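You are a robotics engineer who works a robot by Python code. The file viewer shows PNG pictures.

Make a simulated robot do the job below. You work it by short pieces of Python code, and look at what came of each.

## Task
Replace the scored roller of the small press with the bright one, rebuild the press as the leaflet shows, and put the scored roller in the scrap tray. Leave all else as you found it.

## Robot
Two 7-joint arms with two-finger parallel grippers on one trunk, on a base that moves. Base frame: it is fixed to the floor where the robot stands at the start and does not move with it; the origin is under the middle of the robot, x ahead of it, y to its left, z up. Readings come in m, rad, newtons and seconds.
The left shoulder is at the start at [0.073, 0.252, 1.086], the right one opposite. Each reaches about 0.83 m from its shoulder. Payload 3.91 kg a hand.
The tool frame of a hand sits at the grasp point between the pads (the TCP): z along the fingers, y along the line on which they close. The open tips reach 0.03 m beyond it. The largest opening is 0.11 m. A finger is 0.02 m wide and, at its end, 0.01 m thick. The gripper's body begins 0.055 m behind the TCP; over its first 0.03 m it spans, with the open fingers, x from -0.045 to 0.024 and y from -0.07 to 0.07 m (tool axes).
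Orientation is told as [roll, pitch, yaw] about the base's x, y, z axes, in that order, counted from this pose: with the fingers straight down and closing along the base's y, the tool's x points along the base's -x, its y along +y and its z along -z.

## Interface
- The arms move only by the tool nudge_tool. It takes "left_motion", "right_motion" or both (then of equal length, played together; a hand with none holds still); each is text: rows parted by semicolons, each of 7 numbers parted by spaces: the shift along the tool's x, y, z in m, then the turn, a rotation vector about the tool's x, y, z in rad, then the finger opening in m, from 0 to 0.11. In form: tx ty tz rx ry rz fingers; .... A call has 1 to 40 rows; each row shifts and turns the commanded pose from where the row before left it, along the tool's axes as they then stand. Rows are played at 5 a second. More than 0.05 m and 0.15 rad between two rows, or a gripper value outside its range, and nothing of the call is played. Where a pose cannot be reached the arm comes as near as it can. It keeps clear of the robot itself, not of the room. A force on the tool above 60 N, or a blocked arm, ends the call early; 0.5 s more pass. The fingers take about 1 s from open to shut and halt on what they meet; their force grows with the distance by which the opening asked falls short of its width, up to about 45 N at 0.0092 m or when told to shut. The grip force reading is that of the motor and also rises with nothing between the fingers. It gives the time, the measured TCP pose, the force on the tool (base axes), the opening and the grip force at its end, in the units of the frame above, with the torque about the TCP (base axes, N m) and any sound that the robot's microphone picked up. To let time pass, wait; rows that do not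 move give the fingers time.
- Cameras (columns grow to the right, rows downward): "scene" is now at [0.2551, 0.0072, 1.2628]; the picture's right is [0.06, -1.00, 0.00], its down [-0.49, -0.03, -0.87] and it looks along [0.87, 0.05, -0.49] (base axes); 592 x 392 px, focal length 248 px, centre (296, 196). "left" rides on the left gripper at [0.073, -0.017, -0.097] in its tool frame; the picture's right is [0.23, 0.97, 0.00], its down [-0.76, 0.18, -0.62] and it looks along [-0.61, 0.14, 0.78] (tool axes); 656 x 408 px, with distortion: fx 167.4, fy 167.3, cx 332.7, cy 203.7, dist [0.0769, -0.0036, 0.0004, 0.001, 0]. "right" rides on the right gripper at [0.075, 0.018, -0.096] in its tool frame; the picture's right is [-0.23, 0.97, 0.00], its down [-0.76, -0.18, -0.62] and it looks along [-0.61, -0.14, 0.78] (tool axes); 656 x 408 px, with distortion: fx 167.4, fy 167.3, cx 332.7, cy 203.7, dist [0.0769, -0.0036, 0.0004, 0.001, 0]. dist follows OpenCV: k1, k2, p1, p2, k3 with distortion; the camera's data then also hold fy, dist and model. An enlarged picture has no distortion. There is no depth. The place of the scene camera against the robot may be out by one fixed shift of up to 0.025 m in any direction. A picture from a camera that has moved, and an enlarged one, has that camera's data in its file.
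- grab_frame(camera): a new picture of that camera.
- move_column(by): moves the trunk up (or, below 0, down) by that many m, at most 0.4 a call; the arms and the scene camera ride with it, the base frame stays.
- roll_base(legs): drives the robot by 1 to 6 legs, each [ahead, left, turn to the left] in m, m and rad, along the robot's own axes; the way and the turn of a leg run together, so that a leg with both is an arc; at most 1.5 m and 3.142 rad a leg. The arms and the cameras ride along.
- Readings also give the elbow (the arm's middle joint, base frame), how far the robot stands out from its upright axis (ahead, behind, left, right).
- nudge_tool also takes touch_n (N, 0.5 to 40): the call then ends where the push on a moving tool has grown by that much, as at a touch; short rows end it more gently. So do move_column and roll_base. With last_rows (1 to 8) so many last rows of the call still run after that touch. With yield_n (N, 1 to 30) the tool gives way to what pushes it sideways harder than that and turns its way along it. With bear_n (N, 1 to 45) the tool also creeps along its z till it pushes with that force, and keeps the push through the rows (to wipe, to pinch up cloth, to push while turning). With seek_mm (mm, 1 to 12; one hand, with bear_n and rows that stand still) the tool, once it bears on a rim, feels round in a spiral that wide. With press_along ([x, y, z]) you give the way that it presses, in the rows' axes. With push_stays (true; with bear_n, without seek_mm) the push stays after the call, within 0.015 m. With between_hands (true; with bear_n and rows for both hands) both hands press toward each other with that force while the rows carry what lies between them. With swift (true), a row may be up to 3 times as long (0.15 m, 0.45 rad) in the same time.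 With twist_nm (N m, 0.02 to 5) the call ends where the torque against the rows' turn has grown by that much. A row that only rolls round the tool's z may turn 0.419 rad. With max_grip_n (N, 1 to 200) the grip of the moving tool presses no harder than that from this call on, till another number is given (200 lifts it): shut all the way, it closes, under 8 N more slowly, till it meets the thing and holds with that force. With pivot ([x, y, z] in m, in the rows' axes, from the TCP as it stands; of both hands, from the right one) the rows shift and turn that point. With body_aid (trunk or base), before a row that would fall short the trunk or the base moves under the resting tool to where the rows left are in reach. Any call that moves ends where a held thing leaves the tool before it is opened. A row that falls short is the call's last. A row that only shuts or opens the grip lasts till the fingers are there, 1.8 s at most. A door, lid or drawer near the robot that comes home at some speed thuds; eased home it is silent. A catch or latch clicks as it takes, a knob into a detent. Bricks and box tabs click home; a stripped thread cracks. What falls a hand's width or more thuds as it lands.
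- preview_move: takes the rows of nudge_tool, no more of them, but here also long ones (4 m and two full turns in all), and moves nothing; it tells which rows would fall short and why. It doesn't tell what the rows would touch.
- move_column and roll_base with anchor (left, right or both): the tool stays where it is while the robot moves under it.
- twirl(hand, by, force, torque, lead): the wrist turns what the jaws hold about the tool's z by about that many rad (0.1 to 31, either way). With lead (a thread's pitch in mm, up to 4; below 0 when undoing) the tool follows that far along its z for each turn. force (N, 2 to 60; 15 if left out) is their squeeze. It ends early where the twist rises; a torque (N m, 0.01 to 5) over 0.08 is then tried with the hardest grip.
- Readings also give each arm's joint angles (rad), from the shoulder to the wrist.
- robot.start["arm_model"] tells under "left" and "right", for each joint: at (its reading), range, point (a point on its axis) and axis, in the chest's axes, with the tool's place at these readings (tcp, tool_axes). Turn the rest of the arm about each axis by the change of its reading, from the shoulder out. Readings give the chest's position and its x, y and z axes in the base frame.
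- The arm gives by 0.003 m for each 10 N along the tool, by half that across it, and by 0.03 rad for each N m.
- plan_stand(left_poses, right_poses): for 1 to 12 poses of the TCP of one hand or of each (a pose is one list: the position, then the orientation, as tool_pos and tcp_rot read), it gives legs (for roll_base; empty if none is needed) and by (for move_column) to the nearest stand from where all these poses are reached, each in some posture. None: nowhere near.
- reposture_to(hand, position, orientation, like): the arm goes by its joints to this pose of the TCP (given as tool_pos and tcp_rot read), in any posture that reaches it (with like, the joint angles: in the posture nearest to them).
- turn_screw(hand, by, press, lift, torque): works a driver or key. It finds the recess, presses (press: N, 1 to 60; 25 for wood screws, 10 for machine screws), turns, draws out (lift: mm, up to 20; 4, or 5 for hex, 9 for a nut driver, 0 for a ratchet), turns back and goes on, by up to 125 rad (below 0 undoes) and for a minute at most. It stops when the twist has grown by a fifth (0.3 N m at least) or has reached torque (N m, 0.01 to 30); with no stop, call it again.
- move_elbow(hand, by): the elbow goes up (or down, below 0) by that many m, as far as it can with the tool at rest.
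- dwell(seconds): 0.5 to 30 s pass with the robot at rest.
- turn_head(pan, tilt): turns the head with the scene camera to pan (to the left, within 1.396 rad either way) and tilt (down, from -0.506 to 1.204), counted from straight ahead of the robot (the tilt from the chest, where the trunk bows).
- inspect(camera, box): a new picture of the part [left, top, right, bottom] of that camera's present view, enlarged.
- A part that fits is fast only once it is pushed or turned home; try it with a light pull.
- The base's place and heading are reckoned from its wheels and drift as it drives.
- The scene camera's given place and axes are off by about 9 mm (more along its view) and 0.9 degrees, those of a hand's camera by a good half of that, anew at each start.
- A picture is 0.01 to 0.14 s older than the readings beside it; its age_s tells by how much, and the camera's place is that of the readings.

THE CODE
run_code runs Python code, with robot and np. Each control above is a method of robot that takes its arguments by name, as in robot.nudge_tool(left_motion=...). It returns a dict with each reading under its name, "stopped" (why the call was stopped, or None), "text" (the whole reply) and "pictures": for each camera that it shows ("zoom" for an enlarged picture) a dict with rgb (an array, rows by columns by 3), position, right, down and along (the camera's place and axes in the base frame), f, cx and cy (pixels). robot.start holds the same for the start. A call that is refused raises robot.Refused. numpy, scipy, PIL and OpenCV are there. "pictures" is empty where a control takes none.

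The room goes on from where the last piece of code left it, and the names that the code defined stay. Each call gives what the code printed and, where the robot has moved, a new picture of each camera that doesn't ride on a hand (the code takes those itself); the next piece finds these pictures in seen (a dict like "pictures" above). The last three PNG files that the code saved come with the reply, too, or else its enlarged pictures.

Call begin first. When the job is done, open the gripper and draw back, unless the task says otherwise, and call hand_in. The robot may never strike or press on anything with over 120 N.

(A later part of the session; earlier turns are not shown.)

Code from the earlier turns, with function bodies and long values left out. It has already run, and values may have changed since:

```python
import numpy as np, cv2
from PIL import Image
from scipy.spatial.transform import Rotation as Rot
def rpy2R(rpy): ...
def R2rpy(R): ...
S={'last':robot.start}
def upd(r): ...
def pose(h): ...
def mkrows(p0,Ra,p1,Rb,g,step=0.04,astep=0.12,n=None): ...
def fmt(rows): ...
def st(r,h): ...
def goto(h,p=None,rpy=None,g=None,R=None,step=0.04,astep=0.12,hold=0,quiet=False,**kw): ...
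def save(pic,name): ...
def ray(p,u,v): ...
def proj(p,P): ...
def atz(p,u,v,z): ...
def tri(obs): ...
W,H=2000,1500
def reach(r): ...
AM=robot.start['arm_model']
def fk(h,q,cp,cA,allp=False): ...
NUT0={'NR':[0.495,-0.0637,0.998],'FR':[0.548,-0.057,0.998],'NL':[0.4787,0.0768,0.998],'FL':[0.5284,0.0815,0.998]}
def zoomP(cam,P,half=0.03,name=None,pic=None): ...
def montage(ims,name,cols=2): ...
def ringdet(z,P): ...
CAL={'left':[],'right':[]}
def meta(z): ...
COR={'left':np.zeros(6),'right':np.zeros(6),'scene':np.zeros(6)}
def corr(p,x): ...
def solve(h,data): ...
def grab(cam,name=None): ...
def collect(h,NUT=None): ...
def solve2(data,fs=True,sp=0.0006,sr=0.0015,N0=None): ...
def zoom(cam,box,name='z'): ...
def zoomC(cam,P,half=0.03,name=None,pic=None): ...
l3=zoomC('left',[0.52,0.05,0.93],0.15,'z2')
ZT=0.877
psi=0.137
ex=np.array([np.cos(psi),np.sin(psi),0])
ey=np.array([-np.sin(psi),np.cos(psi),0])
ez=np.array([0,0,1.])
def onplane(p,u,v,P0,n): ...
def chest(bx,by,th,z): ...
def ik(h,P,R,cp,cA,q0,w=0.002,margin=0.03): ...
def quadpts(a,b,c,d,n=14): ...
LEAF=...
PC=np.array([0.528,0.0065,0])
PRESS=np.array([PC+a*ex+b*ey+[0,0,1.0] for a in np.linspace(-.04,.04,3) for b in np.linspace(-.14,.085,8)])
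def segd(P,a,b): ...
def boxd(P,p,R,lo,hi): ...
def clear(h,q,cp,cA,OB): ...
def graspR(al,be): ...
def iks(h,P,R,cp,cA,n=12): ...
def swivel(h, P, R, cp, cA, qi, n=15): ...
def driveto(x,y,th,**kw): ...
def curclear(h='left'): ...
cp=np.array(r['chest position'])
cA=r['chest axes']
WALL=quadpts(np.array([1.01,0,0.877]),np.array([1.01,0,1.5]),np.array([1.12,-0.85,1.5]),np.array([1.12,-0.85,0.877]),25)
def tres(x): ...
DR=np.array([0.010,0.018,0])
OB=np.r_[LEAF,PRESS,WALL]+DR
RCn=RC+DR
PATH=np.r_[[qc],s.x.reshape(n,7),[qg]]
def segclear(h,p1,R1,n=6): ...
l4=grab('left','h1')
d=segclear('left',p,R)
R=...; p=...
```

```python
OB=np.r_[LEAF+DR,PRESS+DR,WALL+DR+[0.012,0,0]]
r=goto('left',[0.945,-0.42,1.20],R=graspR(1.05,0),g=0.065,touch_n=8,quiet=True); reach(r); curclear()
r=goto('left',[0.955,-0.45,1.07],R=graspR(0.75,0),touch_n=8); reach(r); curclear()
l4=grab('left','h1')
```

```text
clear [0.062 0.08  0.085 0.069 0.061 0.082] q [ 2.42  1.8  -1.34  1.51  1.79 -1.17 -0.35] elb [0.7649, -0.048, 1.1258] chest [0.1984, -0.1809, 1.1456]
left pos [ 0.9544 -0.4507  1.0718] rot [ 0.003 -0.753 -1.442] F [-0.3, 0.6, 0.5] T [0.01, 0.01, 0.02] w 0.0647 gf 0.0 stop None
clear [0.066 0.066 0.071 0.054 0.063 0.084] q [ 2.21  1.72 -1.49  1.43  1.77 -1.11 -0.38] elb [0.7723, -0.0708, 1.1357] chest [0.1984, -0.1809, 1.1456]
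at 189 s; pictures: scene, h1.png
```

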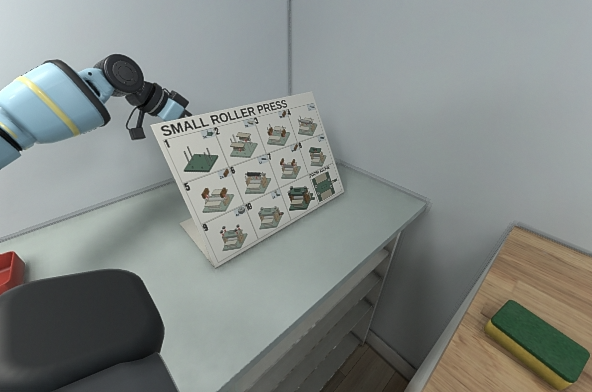

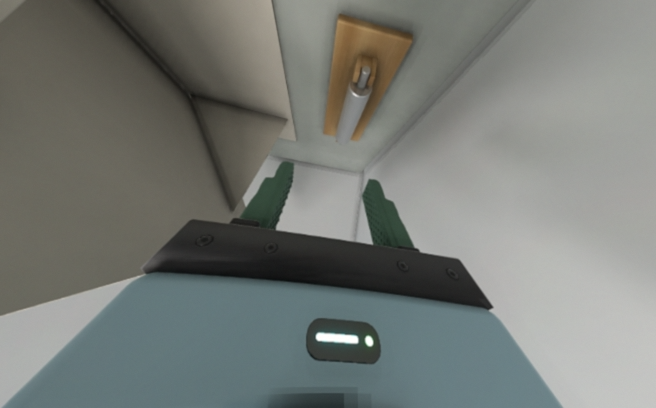

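```python
l5=zoom('left',[270,10,470,150],'z1')
p=np.array([0.975,-0.51,1.01]); R=graspR(0.7,0.05); print(segclear('left',p,R).round(3))
r=goto('left',p,R=R,touch_n=8); reach(r); curclear()
l6=zoom('left',[250,0,470,150],'z2')
```

```text
[0.067 0.036 0.058 0.043 0.053 0.077]
left pos [ 0.9753 -0.5089  1.0087] rot [-0.065 -0.693 -1.389] F [-0.3, 0.3, -0.2] T [0.0, 0.0, 0.02] w 0.0647 gf 0.0 stop None
clear [0.075 0.036 0.059 0.044 0.053 0.077] q [ 2.08  1.51 -1.58  1.16  1.9  -0.99 -0.48] elb [0.7827, -0.1361, 1.1443] chest [0.1973, -0.1799, 1.1508]
at 193 s; pictures: scene, z1.png, z2.png
```

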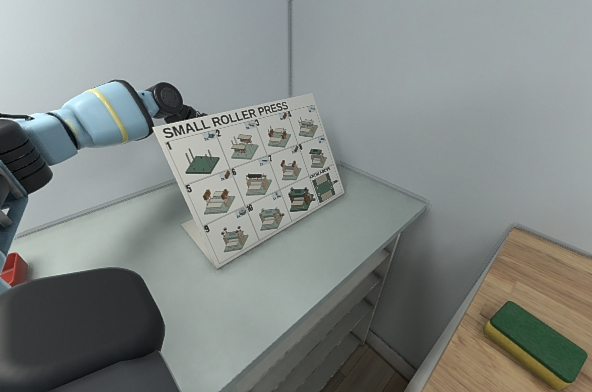

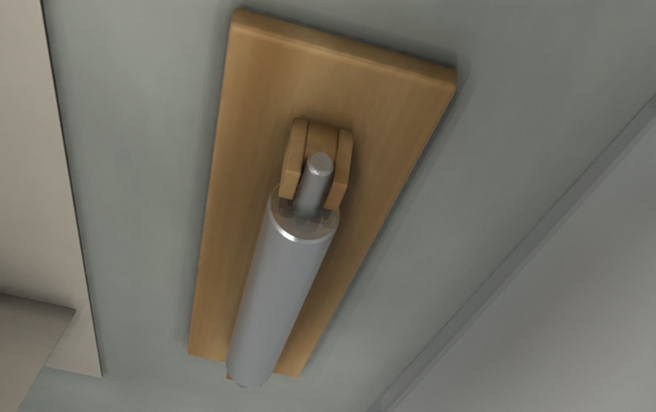

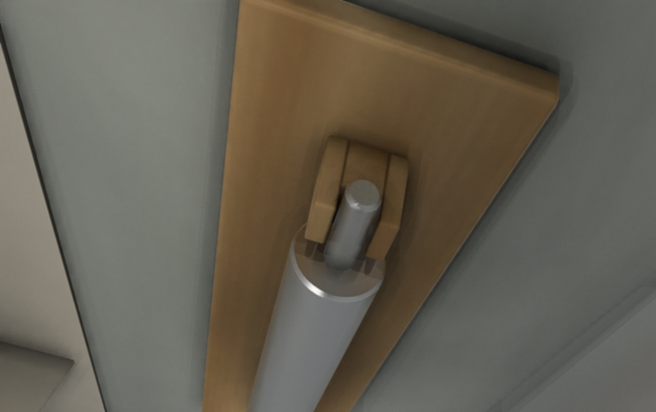

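```python
T,e=tri([(l5,320,162),(l6,362,193)]); print(T,e, atz(l5,320,162,0.912), atz(l6,362,193,0.912))
C=[atz(l5,*uv,0.885) for uv in [(233,22),(455,82),(189,354),(298,376)]]; print(np.array(C))
print(np.arctan2(*(C[2]-C[0])[[1,0]])+np.pi/2,np.arctan2(*(C[3]-C[1])[[1,0]])+np.pi/2,np.mean(C,0))
def draw(p,polys,name=None,col=(255,0,0)):
    im=np.ascontiguousarray(p['rgb'].copy())
    for P in polys:
        uv=proj(p,P); cv2.polylines(im,[np.round(uv*16).astype(np.int32)],False,col,1,cv2.LINE_AA,4)
    if name: Image.fromarray(im).save(name+'.png')
    return im
def circ(c,ax,r,n=40):
    ax=np.array(ax,float); u=np.cross(ax,[0.3,0.5,0.81]);u/=np.linalg.norm(u);v=np.cross(ax,u); t=np.linspace(0,2*np.pi,n)
    return np.array(c)+r*(np.outer(np.cos(t),u)+np.outer(np.sin(t),v))
T=(atz(l5,320,162,0.912)+atz(l6,362,193,0.912))/2
pol=[circ(T,ey,0.005),circ(T-0.025*ey,ey,0.015),circ(T-0.135*ey,ey,0.015),circ(T-0.16*ey,ey,0.005)]
draw(l5,pol,'z1');draw(l6,pol,'z2');
```

```text
[ 0.9871 -0.5021  0.8942] [0.0005, 0.0005] [ 0.9818 -0.4863  0.912 ] [ 0.9814 -0.4881  0.912 ]
[[ 0.9417 -0.4775  0.885 ]
 [ 1.0184 -0.4642  0.885 ]
 [ 0.9753 -0.676   0.885 ]
 [ 1.0521 -0.6618  0.885 ]]
0.16747342081212957 0.16900802380998003 [ 0.9969 -0.5699  0.885 ]
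at 193 s; pictures: z1.png, z2.png
```

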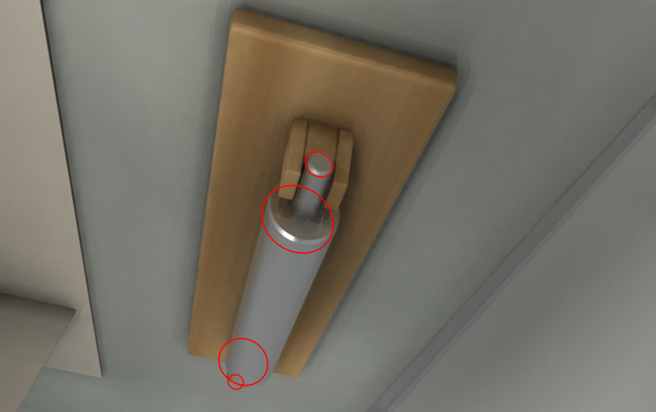

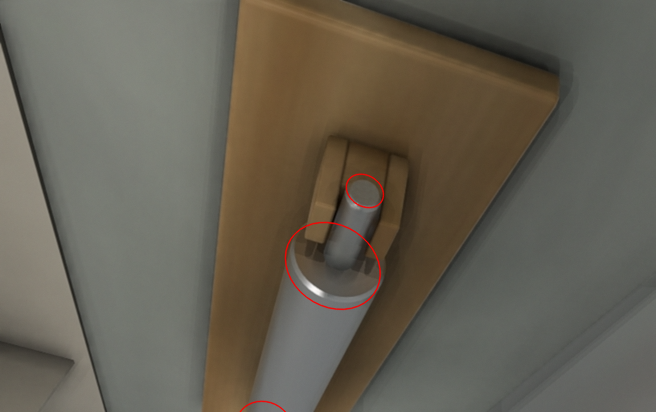

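```python
ps2=0.168; ey2=np.array([-np.sin(ps2),np.cos(ps2),0]); ex2=np.array([np.cos(ps2),np.sin(ps2),0])
RCn=T-0.081*ey2; print(RCn)
Rg=Rot.from_rotvec(ey2*0.08).as_matrix()@rpy2R([0,-0.8,ps2-np.pi/2]); Pg=RCn+0.008*ey2-0.016*Rg[:,2]
r=upd(robot.move_elbow(hand='left',by=-0.04)); curclear()
print(segclear('left',Pg-0.05*Rg[:,2],Rg),segclear('left',Pg,Rg))
r=goto('left',Pg-0.05*Rg[:,2],R=Rg,touch_n=6); reach(r); curclear()
l7=grab('left'); draw(l7,[circ(RCn+a*ey2,ey2,0.015) for a in (-0.057,0,0.057)],'h1')
```

```text
[ 0.9952 -0.5671  0.912 ]
clear [0.053 0.035 0.058 0.043 0.053 0.077] q [ 1.87  1.52 -1.24  1.17  1.84 -1.07 -0.44] elb [0.7839, -0.14, 1.1191] chest [0.1986, -0.1856, 1.128]
[0.0517 0.0381 0.0452 0.0288 0.0386 0.0649] [0.0507 0.0354 0.0467 0.0295 0.0398 0.0664]
left pos [ 0.9906 -0.5102  0.9617] rot [-0.108 -0.796 -1.317] F [-0.3, -0.7, -0.3] T [0.05, -0.02, -0.03] w 0.0647 gf 0.0 stop None
clear [0.052 0.041 0.046 0.029 0.039 0.065] q [ 1.73  1.53 -1.3   1.14  2.06 -0.82 -0.58] elb [0.7817, -0.1345, 1.1163] chest [0.1986, -0.1856, 1.128]
at 199 s; pictures: scene, h1.png
```

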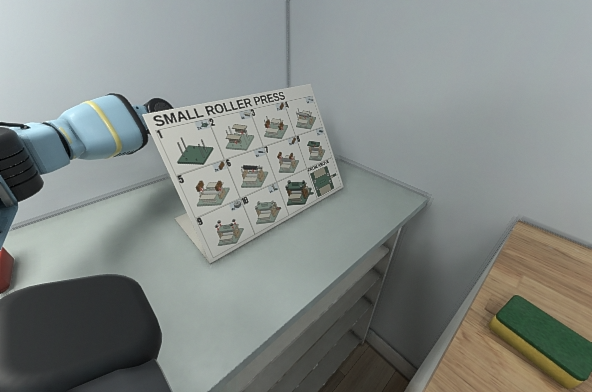

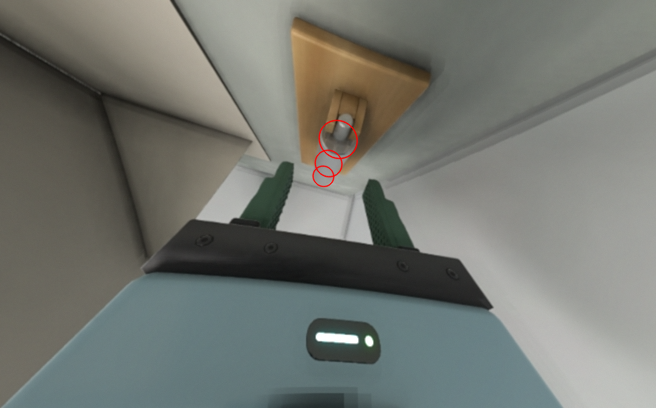

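```python
r=goto('left',Pg,R=Rg,touch_n=5,step=0.015); reach(r); curclear()
grab('left','h1')
if not r['stopped']:
    r=goto('left',g=0.0,max_grip_n=40,hold=3); 
    grab('left','h2')
```

```text
left pos [ 0.9923 -0.5484  0.9228] rot [-0.12  -0.801 -1.32 ] F [0.3, 0.2, 0.5] T [-0.02, 0.01, -0.01] w 0.0647 gf 0.1 stop None
clear [0.051 0.041 0.046 0.029 0.039 0.066] q [ 1.68  1.4  -1.3   0.98  2.12 -0.78 -0.67] elb [0.7817, -0.177, 1.0922] chest [0.1986, -0.1857, 1.128]
left pos [ 0.9925 -0.5482  0.9228] rot [-0.127 -0.795 -1.313] F [0.4, -0.7, 0.1] T [-0.14, -0.03, 0.02] w 0.0294 gf 39.7 stop None
at 203 s; pictures: scene, h1.png, h2.png
```

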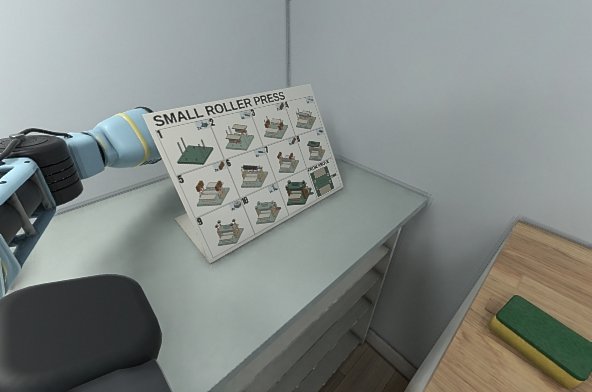

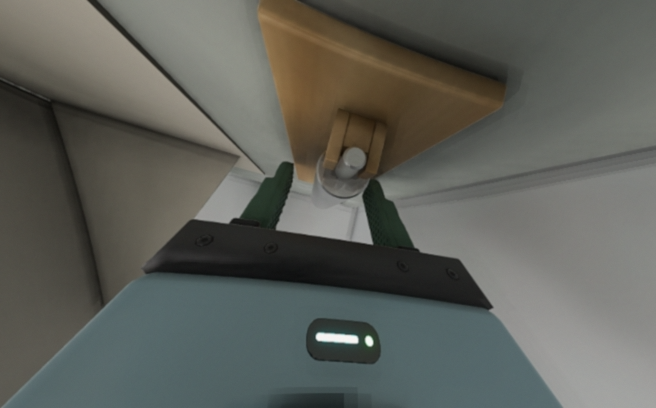

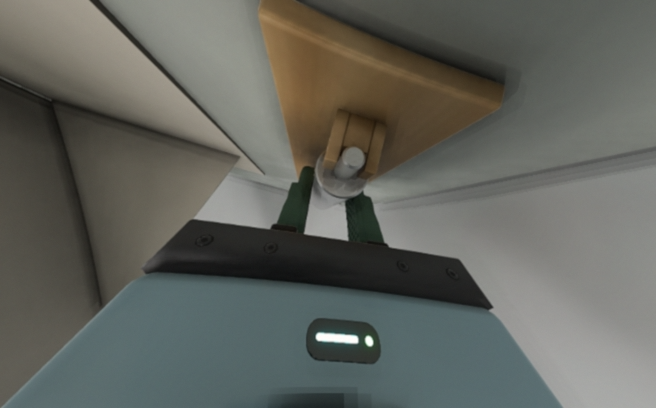

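```python
p,R=pose('left'); GRIP_B=(p.copy(),R.copy())
r=goto('left',p+[0,0,0.03],step=0.01,hold=3); curclear()
grab('left','h1')
p,R=pose('left'); print(segclear('left',p+0.2*ey2+[0,0,0.02],R))
```

```text
left pos [ 0.9913 -0.5484  0.95  ] rot [-0.127 -0.795 -1.313] F [0.0, -0.3, -7.2] T [0.15, 0.04, 0.05] w 0.0294 gf 39.9 stop None
clear [0.057 0.036 0.047 0.03  0.041 0.067] q [ 1.73  1.4  -1.3   0.99  2.06 -0.83 -0.61] elb [0.7812, -0.1752, 1.1051] chest [0.1987, -0.1827, 1.1345]
[0.0568 0.043  0.048  0.0317 0.0423 0.0689]
at 205 s; pictures: scene, h1.png
```

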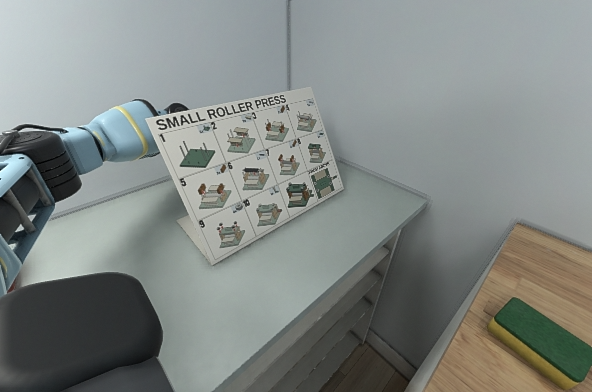

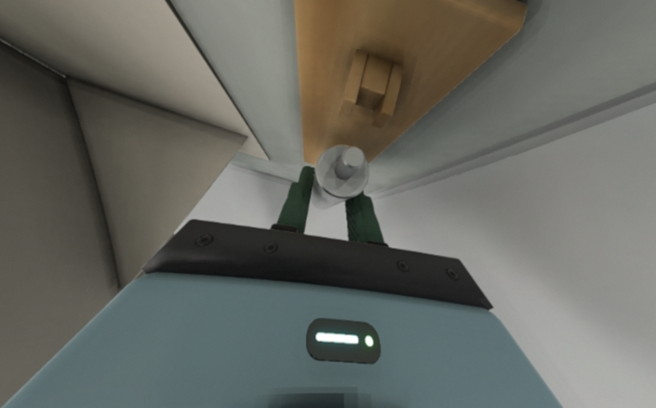

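```python
p,R=pose('left')
Rh=Rot.from_rotvec(-ey2*0.08).as_matrix()@R
for P in [[0.975,-0.45,1.0],[0.95,-0.33,1.02],[0.90,-0.22,1.05]]:
    d=segclear('left',np.array(P),Rh); print('seg',d.round(3))
    if d.min()<0.028: break
    r=goto('left',P,R=Rh,touch_n=8); reach(r); curclear()
    if r['stopped']: break
grab('left','h1');
```

```text
seg [0.057 0.042 0.049 0.032 0.043 0.069]
left pos [ 0.9755 -0.4499  0.9989] rot [-0.017 -0.802 -1.393] F [0.1, 0.1, -5.9] T [0.16, 0.04, 0.01] w 0.0294 gf 40.1 stop None
clear [0.06  0.055 0.059 0.041 0.046 0.074] q [ 1.69  1.76 -1.27  1.4   2.03 -0.79 -0.54] elb [0.7709, -0.0652, 1.1433] chest [0.1987, -0.1827, 1.1345]
seg [0.061 0.057 0.061 0.043 0.047 0.075]
left pos [ 0.95   -0.3292  1.0207] rot [-0.007 -0.8   -1.401] F [0.0, 0.6, -6.8] T [0.12, -0.01, 0.0] w 0.0294 gf 40.1 stop None
clear [0.064 0.067 0.069 0.051 0.055 0.084] q [ 1.79  2.1  -1.39  1.64  2.17 -0.82 -0.67] elb [0.7215, 0.0336, 1.1688] chest [0.1985, -0.1823, 1.1347]
seg [0.065 0.071 0.075 0.057 0.061 0.09 ]
left pos [ 0.9013 -0.2211  1.0486] rot [-0.008 -0.798 -1.402] F [-0.5, -0.2, -6.5] T [0.15, 0.01, 0.01] w 0.0294 gf 40.0 stop None
clear [0.067 0.101 0.105 0.087 0.091 0.119] q [ 1.87  2.43 -1.4   1.83  2.24 -0.96 -0.77] elb [0.6421, 0.1134, 1.1743] chest [0.1986, -0.1824, 1.1347]
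at 221 s; pictures: scene, h1.png
```

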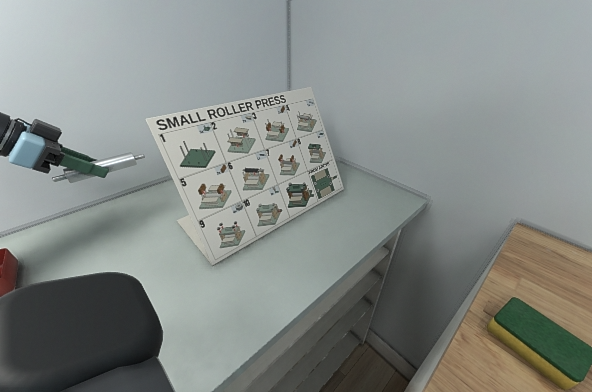

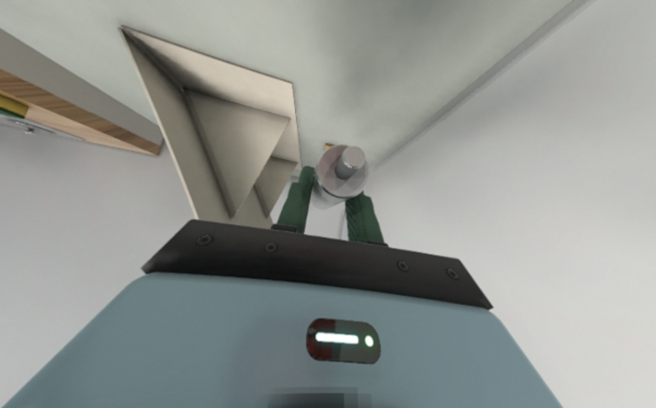

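```python
PCn=np.array([0.545,0.02,0]); pn=0.168
qR=np.array([2.068,0.045,-1.869,1.094,-1.162,1.471,-0.7]); qL=np.array([2.105,0.588,-1.621,1.696,1.881,-1.676,1.22])
def marg(h,q): rg=np.array(AM[h]['range']); return np.minimum(q-rg[:,0],rg[:,1]-q).min()
for bx,by,z in [(0.03,0.0,1.17),(0.06,0.0,1.2),(0.06,0.05,1.2),(0.10,0.0,1.24),(0.10,0.05,1.24),(0.06,-0.04,1.2)]:
    cp,cA=chest(bx,by,pn,z); o=[]
    for a,b,zz in [(0,0,0.92),(0,0.07,1.08),(0,-0.07,1.08),(0,-0.3,0.9),(0.1,-0.25,0.9),(0,0.22,0.9),(0.16,0,0.9),(0.32,0,0.93)]:
        P=PCn+a*ex2+b*ey2+[0,0,zz]; q,e=ik('right',P,rpy2R([0,0,pn-np.pi/2]),cp,cA,qR); o.append((round(e,3),round(marg('right',q),2),round(q[3],1)))
    print(bx,by,z,[tuple(float(v) for v in t) for t in o])
```

```text
0.03 0.0 1.17 [(0.0, 0.6, 1.5), (0.0, 0.51, 1.3), (0.0, 0.5, 1.6), (0.0, 0.53, 1.6), (0.0, 0.58, 1.1), (0.0, 0.03, 0.7), (0.009, 0.16, 0.2), (0.138, 0.15, 0.2)]
0.06 0.0 1.2 [(0.0, 0.56, 1.6), (0.0, 0.54, 1.4), (0.0, 0.58, 1.7), (0.0, 0.46, 1.7), (0.0, 0.53, 1.2), (0.0, 0.03, 0.8), (0.0, 0.23, 0.3), (0.126, 0.15, 0.2)]
0.06 0.05 1.2 [(0.0, 0.54, 1.7), (0.0, 0.6, 1.6), (0.0, 0.56, 1.8), (0.0, 0.46, 1.7), (0.0, 0.52, 1.2), (0.0, 0.2, 1.1), (0.0, 0.49, 0.7), (0.11, 0.15, 0.2)]
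0.1 0.0 1.24 [(0.0, 0.5, 1.6), (0.0, 0.53, 1.6), (0.0, 0.61, 1.8), (0.0, 0.37, 1.8), (0.0, 0.46, 1.3), (0.0, 0.03, 0.8), (0.0, 0.34, 0.6), (0.112, 0.15, 0.2)]
0.1 0.05 1.24 [(0.0, 0.48, 1.8), (0.0, 0.65, 1.7), (0.0, 0.59, 1.9), (0.0, 0.37, 1.7), (0.0, 0.46, 1.3), (0.0, 0.17, 1.1), (0.0, 0.52, 0.8), (0.096, 0.15, 0.2)]
0.06 -0.04 1.2 [(0.0, 0.57, 1.5), (0.0, 0.42, 1.3), (0.0, 0.59, 1.6), (0.0, 0.47, 1.7), (0.0, 0.54, 1.2), (0.029, 0.03, 0.8), (0.015, 0.13, 0.2), (0.141, 0.15, 0.2)]
at 221 s; pictures: none, as the robot has not moved
```

```python
r=upd(robot.move_column(by=0.08)); st(r,'left'); print(r['chest position'])
r=driveto(0.07,0.04,-1.388); st(r,'left')
r=upd(robot.turn_head(pan=0.0,tilt=0.6))
r=upd(robot.roll_base(legs=[[0,0,1.556]])); print(r['text'])
```

```text
left pos [ 0.9008 -0.2225  1.1312] rot [-0.012 -0.793 -1.398] F [-0.5, 0.5, -5.3] T [0.15, 0.0, 0.0] w 0.0294 gf 40.1 stop None
[0.1941, -0.1536, 1.2222]
[0.0669, 0.0377, -1.375] None [0.5383, 0.3106, 1.237]
left pos [ 0.7815 -0.0388  1.1308] rot [-0.013 -0.797 -1.386] F [-0.5, 0.2, -7.8] T [0.16, 0.03, 0.0] w 0.0294 gf 40.1 stop None
clock: 230.4
left_tool_pos: [0.2186, 0.7403, 1.1312]
left_tcp_rot: [-0.011, -0.797, 0.083]
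left_ft_force: [0.8, 0.7, -6.8]
left_torque: [-0.04, 0.13, 0.01]
left_gripper_width: 0.0295
left_grip_force: 40.6
left_joint angles: [1.787, 2.344, -1.417, 1.827, 2.105, -0.979, -0.651]
left_elbow: [-0.1498, 0.5314, 1.2384]
right_tool_pos: [0.4271, -0.2075, 1.2025]
right_tcp_rot: [0.002, -0.004, 0.097]
right_ft_force: [0.0, -0.4, 0.5]
right_torque: [-0.01, 0.0, 0.01]
right_gripper_width: 0.1101
right_grip_force: 0.1
right_joint angles: [1.972, 1.063, -1.063, 2.199, -1.15, 2.007, -1.899]
right_elbow: [0.3357, -0.4647, 1.2496]
trunk travel left (down, up): [-0.471, 0.043]
robot x, y, heading: [0.0678, 0.0407, 0.089]
stands out: [0.379, 0.28, 0.741, 0.603]
chest position: [0.0865, 0.0416, 1.222]
chest axes: [[0.9519, 0.0893, -0.2929], [-0.0936, 0.9956, -0.0005], [0.2916, 0.0279, 0.9561]]
head pan, tilt: [0.002, 0.602]
stops so far: 1
at 230 s; pictures: scene
```

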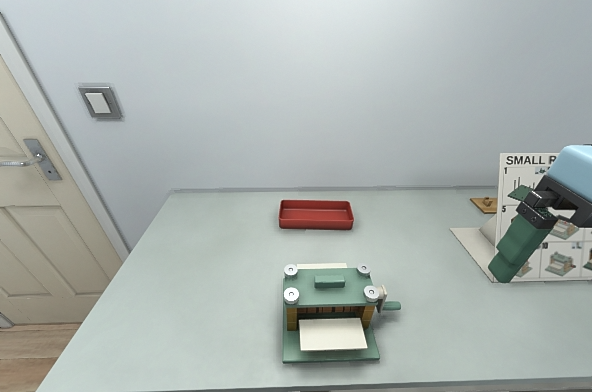

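```python
r=goto('right',[0.52,-0.02,1.13],[0,0,0.09]); reach(r)
p=grab('right','h1')
```

```text
right pos [ 0.5194 -0.0204  1.1272] rot [ 0.001 -0.001  0.086] F [0.5, 0.3, 0.4] T [-0.01, 0.03, -0.02] w 0.1101 gf 0.0 stop None
at 232 s; pictures: scene, h1.png
```

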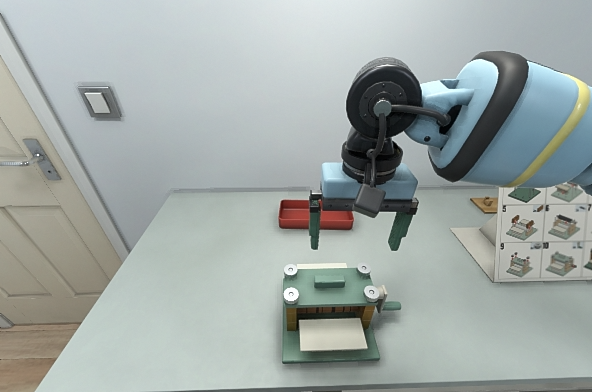

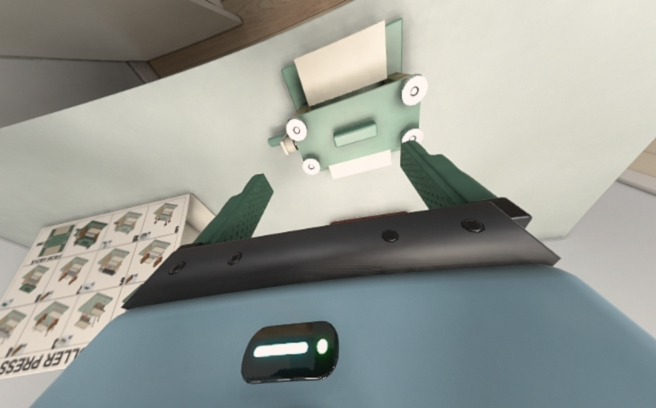

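```python
ZN=0.9991
for k,uv in dict(NR=(296,129),FR=(311,166),NL=(414,90),FL=(413,137)).items(): NUT0[k]=list(atz(p,*uv,ZN))
print(NUT0)
CAL_old=CAL; CAL={'left':[],'right':[]}
for P,o in [([0.54,0.0,1.10],[0,0,0.09]),([0.53,-0.02,1.09],[0,0,-0.7]),([0.53,-0.03,1.09],[0,0,-1.48]),([0.51,-0.02,1.10],[0,0,-2.3]),([0.53,-0.02,1.12],[0,0,-1.48]),([0.55,0.0,1.09],[0,0,0.6]),([0.54,0.0,1.09],[0,0,0.09])]:
    r=goto('right',P,o,quiet=True); reach(r); collect('right')
LOC={'NR':(-0.026,-0.07),'FR':(0.026,-0.07),'NL':(-0.026,0.07),'FL':(0.026,0.07)}
def fit2d(L,Q):
    L=np.array(L,float);Q=np.array(Q)[:,:2]; l=L-L.mean(0);q=Q-Q.mean(0); a=np.arctan2(np.sum(l[:,0]*q[:,1]-l[:,1]*q[:,0]),np.sum(l*q)); Rm=np.array([[np.cos(a),-np.sin(a)],[np.sin(a),np.cos(a)]])
    return Q.mean(0)-Rm@L.mean(0),a,np.linalg.norm(q)/np.linalg.norm(l)
def fitviews(data,h,z=ZN):
    V={}
    for k,zz,e,_ in data: V.setdefault(tuple(zz['position']),[]).append((k,atz(corr(zz,COR[h]),*e[0],z)))
    o=[]
    for v in V.values():
        if len(v)>=3: c,a,s=fit2d([LOC[k] for k,_ in v],[P for _,P in v]); o.append([*c,a,s])
    o=np.array(o); print(o); return o.mean(0)
F=fitviews(CAL['right'],'right'); print(F)
def setframe(x,y,a):
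    global PC,psi,ex,ey
    PC=np.array([x,y,0]);psi=a;ex=np.array([np.cos(a),np.sin(a),0]);ey=np.array([-np.sin(a),np.cos(a),0])
    for k in LOC: NUT0[k]=list(W(*LOC[k],ZN))
def W(a,b,z): return PC+a*ex+b*ey+np.array([0,0,z])
def L(P): P=np.array(P); return np.array([(P-PC)@ex,(P-PC)@ey,P[2]])
setframe(*F[:3])
```

```text
{'NR': [np.float64(0.5077542141889476), np.float64(-0.06420875403167894), np.float64(0.9991)], 'FR': [np.float64(0.5594104788277883), np.float64(-0.05697101159844287), np.float64(0.9991)], 'NL': [np.float64(0.4891930861807414), np.float64(0.07398720687790682), np.float64(0.9991)], 'FL': [np.float64(0.5393316042843989), np.float64(0.081761256839455), np.float64(0.9991)]}
['NR', 'FR', 'NL', 'FL']
['NR', 'FR', 'FL']
['NR', 'FR']
['NR', 'FR', 'NL', 'FL']
['NR', 'FR', 'NL']
['NR', 'FR', 'NL', 'FL']
['NR', 'FR', 'NL', 'FL']
[[0.5266 0.0088 0.1333 0.9984]
 [0.5269 0.0098 0.135  1.0006]
 [0.5273 0.009  0.1354 1.0033]
 [0.5272 0.0083 0.1348 0.9998]
 [0.5253 0.0088 0.135  0.9972]
 [0.526  0.0082 0.1363 1.0022]]
[0.5265 0.0088 0.135  1.0003]
at 250 s; pictures: scene, 508_zoom.png, 509_zoom.png, 510_zoom.png
```

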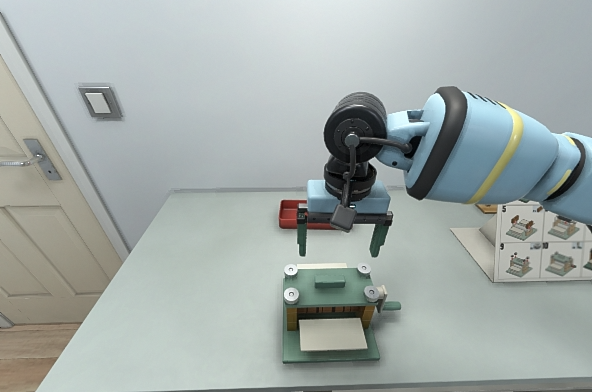

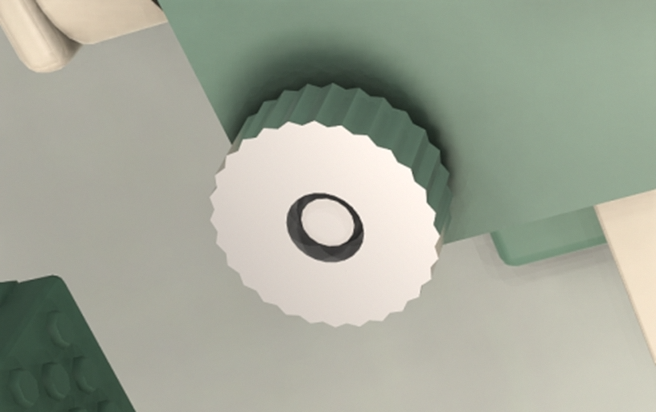

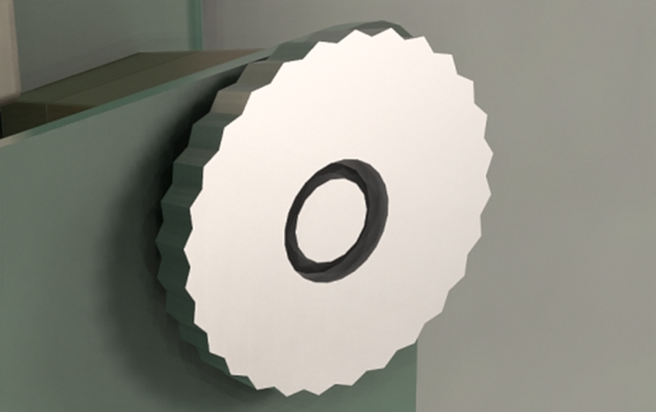

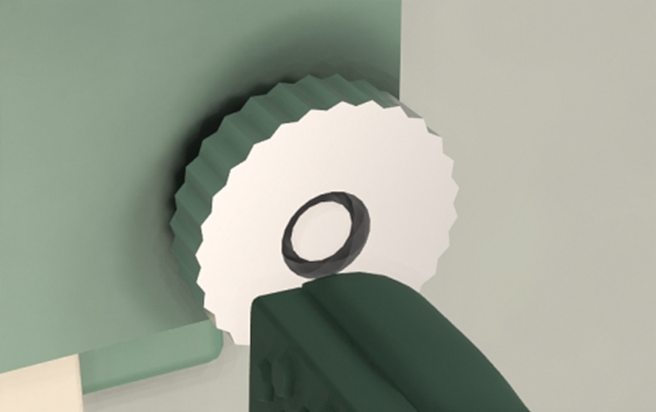

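```python
def ortho(p,O,u,v,ur,vr,s=5000,grid=0.01,name=None):
    # image of the plane O+a*u+b*v, a to the right, b upward
    a=np.arange(ur[0],ur[1],1/s); b=np.arange(vr[1],vr[0],-1/s); A,B=np.meshgrid(a,b)
    uv=proj(p,np.array(O)+np.outer(A.ravel(),u)+np.outer(B.ravel(),v)).astype(np.float32)
    im=cv2.remap(p['rgb'],uv[:,0].reshape(A.shape),uv[:,1].reshape(A.shape),cv2.INTER_CUBIC)
    if grid:
        for k in range(int(np.ceil(ur[0]/grid)),int(np.floor(ur[1]/grid))+1):
            x=int(round((k*grid-ur[0])*s)); im[:,x:x+1]=(im[:,x:x+1]*0.7+np.array([255,0,0])*0.3); cv2.putText(im,'%d'%round(k*grid*1000),(x+2,10),0,0.35,(255,0,0))
        for k in range(int(np.ceil(vr[0]/grid)),int(np.floor(vr[1]/grid))+1):
            y=int(round((vr[1]-k*grid)*s)); im[y:y+1]=(im[y:y+1]*0.7+np.array([255,0,0])*0.3); cv2.putText(im,'%d'%round(k*grid*1000),(2,y-2),0,0.35,(255,0,0))
    if name: Image.fromarray(im).save(name+'.png')
    return im
r=goto('right',W(-0.02,-0.22,1.10),[0,0,psi+0.5],quiet=True); reach(r)
r=goto('right',W(-0.06,-0.2,1.0),[0,-0.3,psi+0.9],quiet=True); reach(r)
c1=zoomC('right',W(0,-0.10,0.94),0.12,'z1')
r=goto('right',W(-0.12,-0.10,1.0),[0,-0.3,psi],quiet=True); reach(r)
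c2=zoomC('right',W(0,-0.09,0.94),0.12,'z2')
ortho(c2,W(0,0,0),-ey,ez,(0.02,0.18),(0.87,1.01),name='o1');
```

```text
['right hand out of reach, approached as far as the arm can: row 5 (row 5: joint 7 at its end (1 is at the shoulder); short by 0.019 m and 0.105 rad)']
at 255 s; pictures: scene, z1.png, z2.png, o1.png
```

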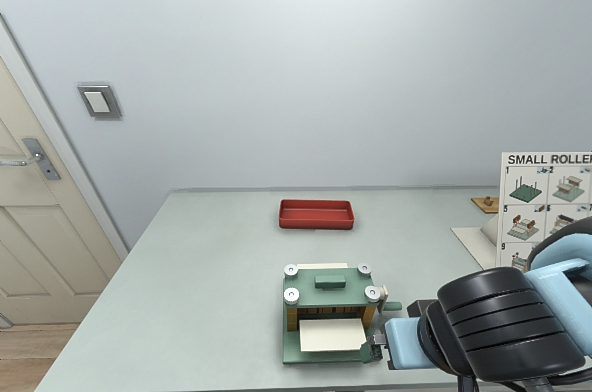

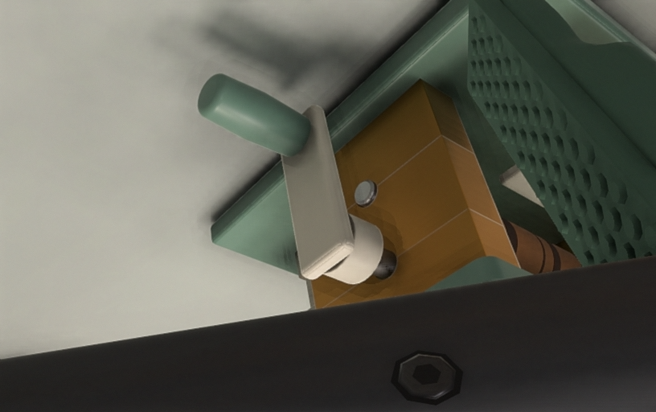

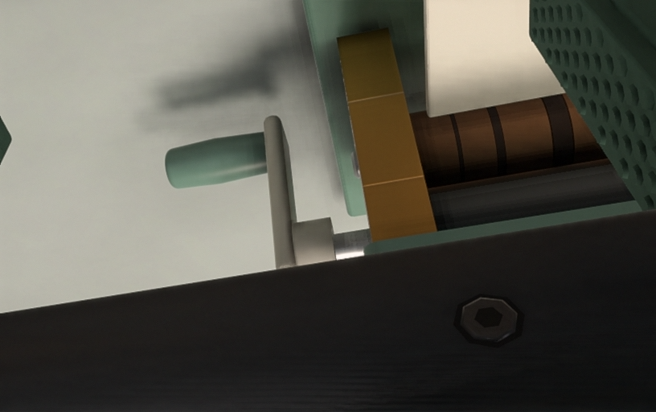

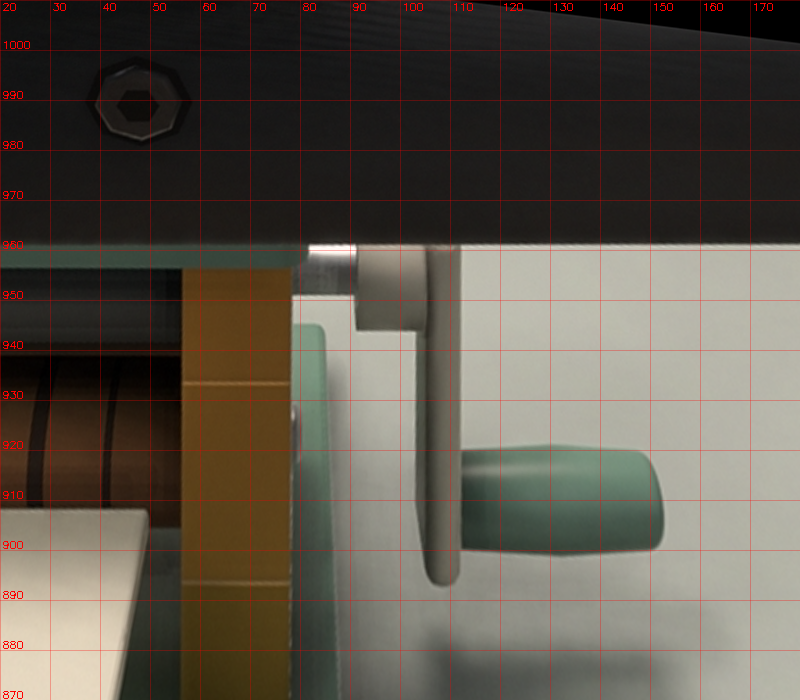

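```python
ortho(c2,W(-0.038,0,0),-ey,ez,(0.02,0.12),(0.87,1.0),name='o1');
PCo=np.array([0.5283,0.0064,0]); exo=np.array([np.cos(.137),np.sin(.137),0]); eyo=np.array([-np.sin(.137),np.cos(.137),0])
ortho(l3,PCo+0.079*eyo,-exo,ez,(-0.10,0.10),(0.87,1.01),name='o2');
ortho(l3,PCo+0.055*eyo,-exo,ez,(-0.10,0.10),(0.87,1.01),name='o3');
r=goto('right',W(-0.10,-0.12,1.08),[0,0,psi],quiet=True); reach(r)
```

```text
at 256 s; pictures: scene, o1.png, o2.png, o3.png
```

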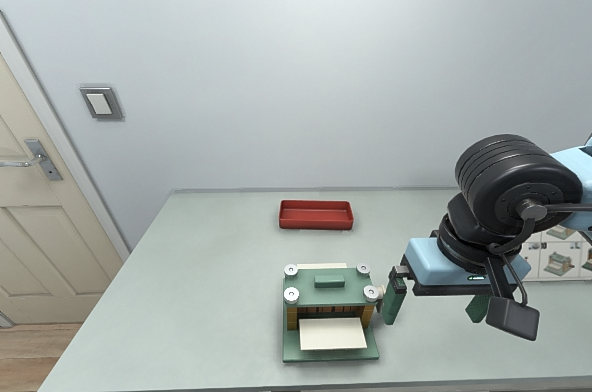

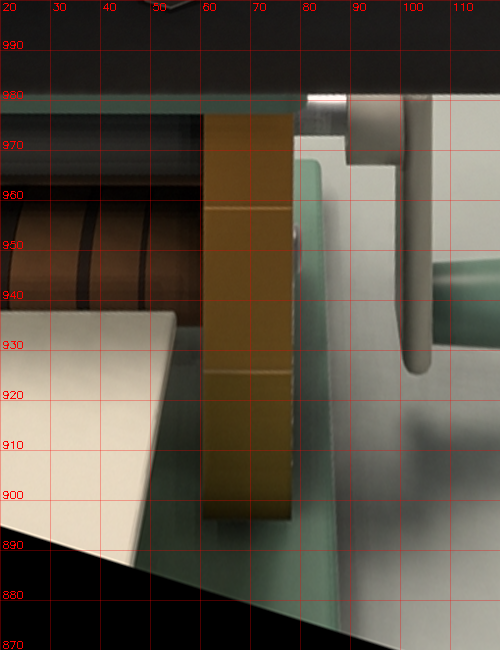

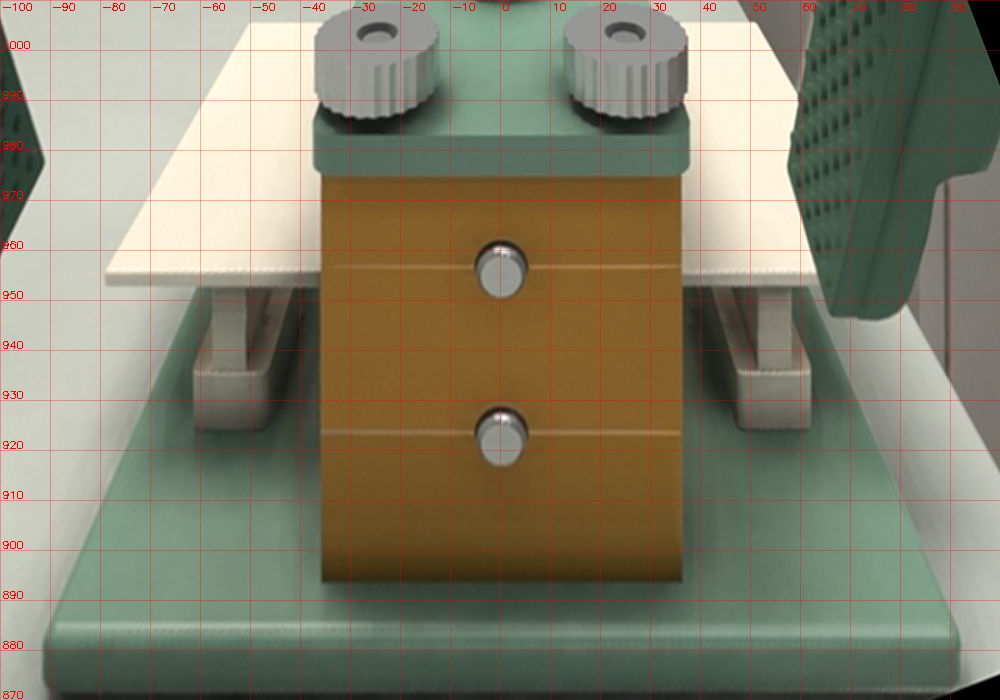

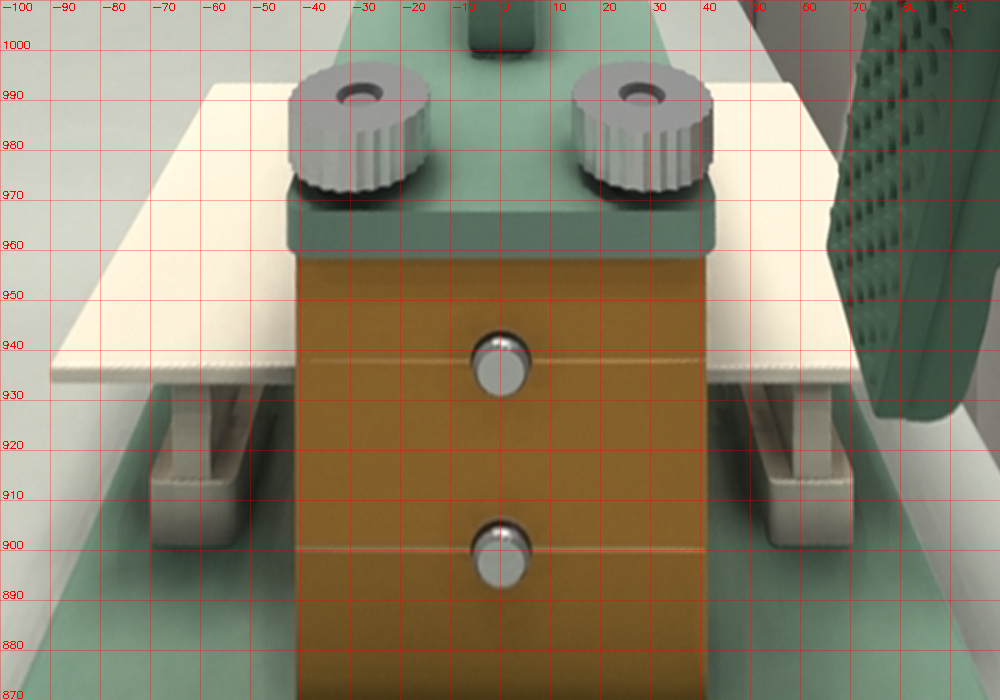

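```python
r=goto('right',W(-0.08,-0.25,1.12),[0,0,psi],quiet=True)
r=goto('left',[0.38,0.55,1.10],[0,-0.8,psi]); reach(r)
r=goto('left',W(-0.02,0.27,1.0),[0,-0.8,psi]); reach(r); print(r['left_elbow'],r['left_joint angles'])
r=goto('left',W(-0.02,0.27,0.935),[0,-0.8,psi],touch_n=5); reach(r); print(r['left_elbow'],r['left_joint angles'])
r=upd(robot.turn_head(pan=0.25,tilt=0.7))
zoomC('scene',W(0,0.27,0.92),0.16,'z1'); grab('left','h1');
```

```text
left pos [0.3808 0.5518 1.0978] rot [ 0.001 -0.804  0.139] F [-0.1, -0.2, -5.6] T [-0.04, 0.16, -0.03] w 0.0294 gf 40.1 stop None
left pos [0.4017 0.4908 1.0786] rot [ 0.002 -0.801  0.133] F [0.1, -0.5, -6.0] T [0.0, 0.1, -0.01] w 0.0291 gf 38.9 stop None
['left hand out of reach, approached as far as the arm can: row 2 (row 2: joint 4 at its end (1 is at the shoulder); short by 0.008 m and 0.0 rad)']
[-0.0023, 0.6142, 1.2486] [1.449, 1.845, -1.234, 2.51, 0.923, -0.897, 0.997]
left pos [0.4084 0.4858 1.0719] rot [-0.011 -0.796  0.14 ] F [0.9, 0.0, -6.1] T [0.01, 0.13, -0.01] w 0.0291 gf 38.9 stop None
['left hand out of reach, approached as far as the arm can: row 1 (row 1: joint 4 at its end (1 is at the shoulder); short by 0.03 m and 0.0 rad)']
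[0.0041, 0.6177, 1.2453] [1.442, 1.817, -1.239, 2.51, 0.904, -0.911, 1.025]
at 263 s; pictures: scene, z1.png, h1.png
```

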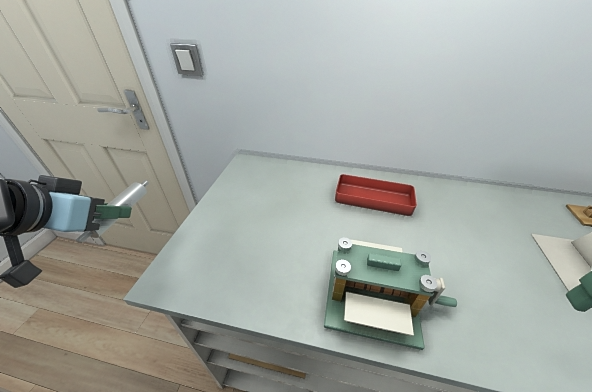

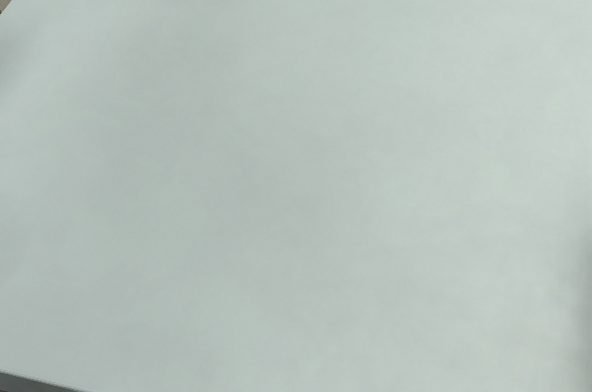

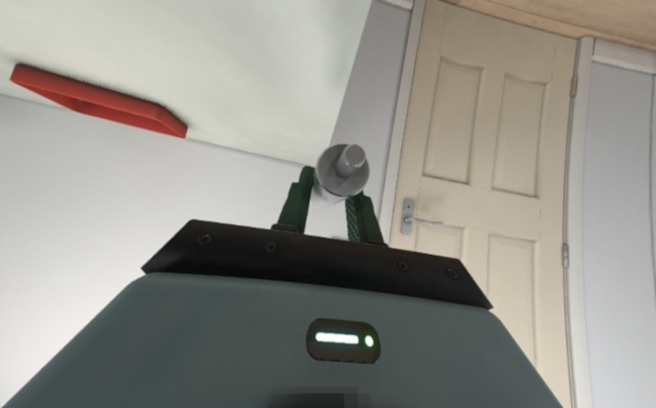

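```python
r=goto('left',[0.53,0.46,1.05],[0,-0.8,psi]); reach(r)
r=goto('left',W(0.07,0.27,1.0),[0,-0.8,psi]); reach(r); print(r['left_elbow'],r['left_joint angles'])
r=goto('left',W(0.07,0.27,0.93),[0,-0.8,psi],touch_n=5); reach(r); print(r['left_elbow'],r['left_joint angles'])
zoomC('scene',W(0.03,0.27,0.92),0.2,'z1'); grab('left','h1');
```

```text
left pos [0.5281 0.4556 1.0502] rot [ 0.005 -0.8    0.131] F [0.4, 1.2, -6.9] T [0.01, 0.12, -0.04] w 0.0291 gf 39.1 stop None
left pos [0.5567 0.2846 1.0039] rot [ 0.003 -0.8    0.131] F [0.9, 0.8, -5.9] T [-0.02, 0.14, 0.04] w 0.0291 gf 39.2 stop None
[0.2849, 0.5395, 1.1184] [1.417, 0.836, -1.321, 2.178, 0.497, -1.468, 1.333]
left pos [0.558  0.2855 0.9277] rot [ 0.005 -0.8    0.129] F [-0.2, 0.1, -7.5] T [-0.05, 0.14, 0.0] w 0.0291 gf 39.0 stop None
[0.2724, 0.5335, 1.0843] [1.297, 0.815, -1.4, 2.084, 0.325, -1.346, 1.388]
at 270 s; pictures: scene, z1.png, h1.png
```

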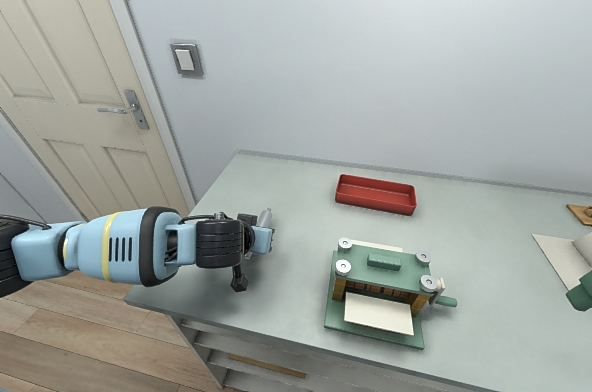

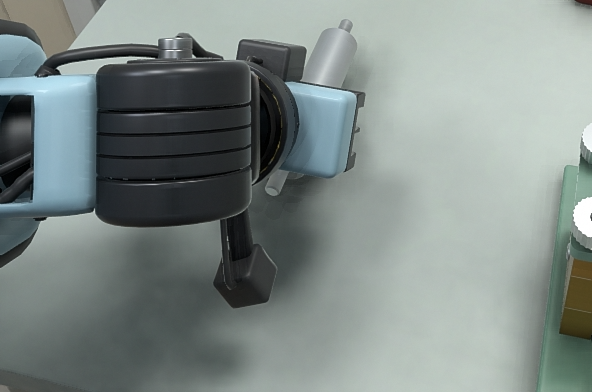

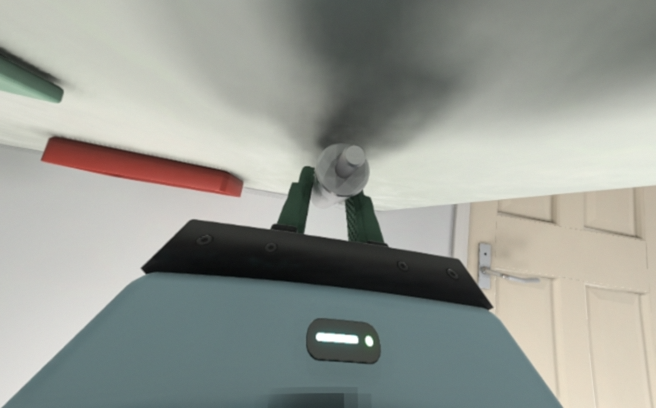

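```python
def wait(h,s=0.6):
    r=upd(robot.dwell(seconds=s)); st(r,h); return r
r=goto('left',W(0.07,0.27,0.895),[0,-0.8,psi],touch_n=5,step=0.002); reach(r); wait('left')
zoom('left',[270,110,410,220],'z1');
```

```text
left pos [0.5615 0.2883 0.9095] rot [-0.001 -0.803  0.133] F [0.8, 0.0, -1.8] T [-0.03, 0.04, 0.05] w 0.0291 gf 39.8 stop stopped in row 13 (left hand): the force on the tool changed by as much as was asked; the commanded pose now lies on the row's line, as far along as the tool got
left pos [0.5616 0.2882 0.9096] rot [ 0.    -0.8    0.143] F [-0.2, 0.3, -2.8] T [-0.02, 0.09, -0.04] w 0.0291 gf 39.0 stop None
at 273 s; pictures: scene, z1.png
```

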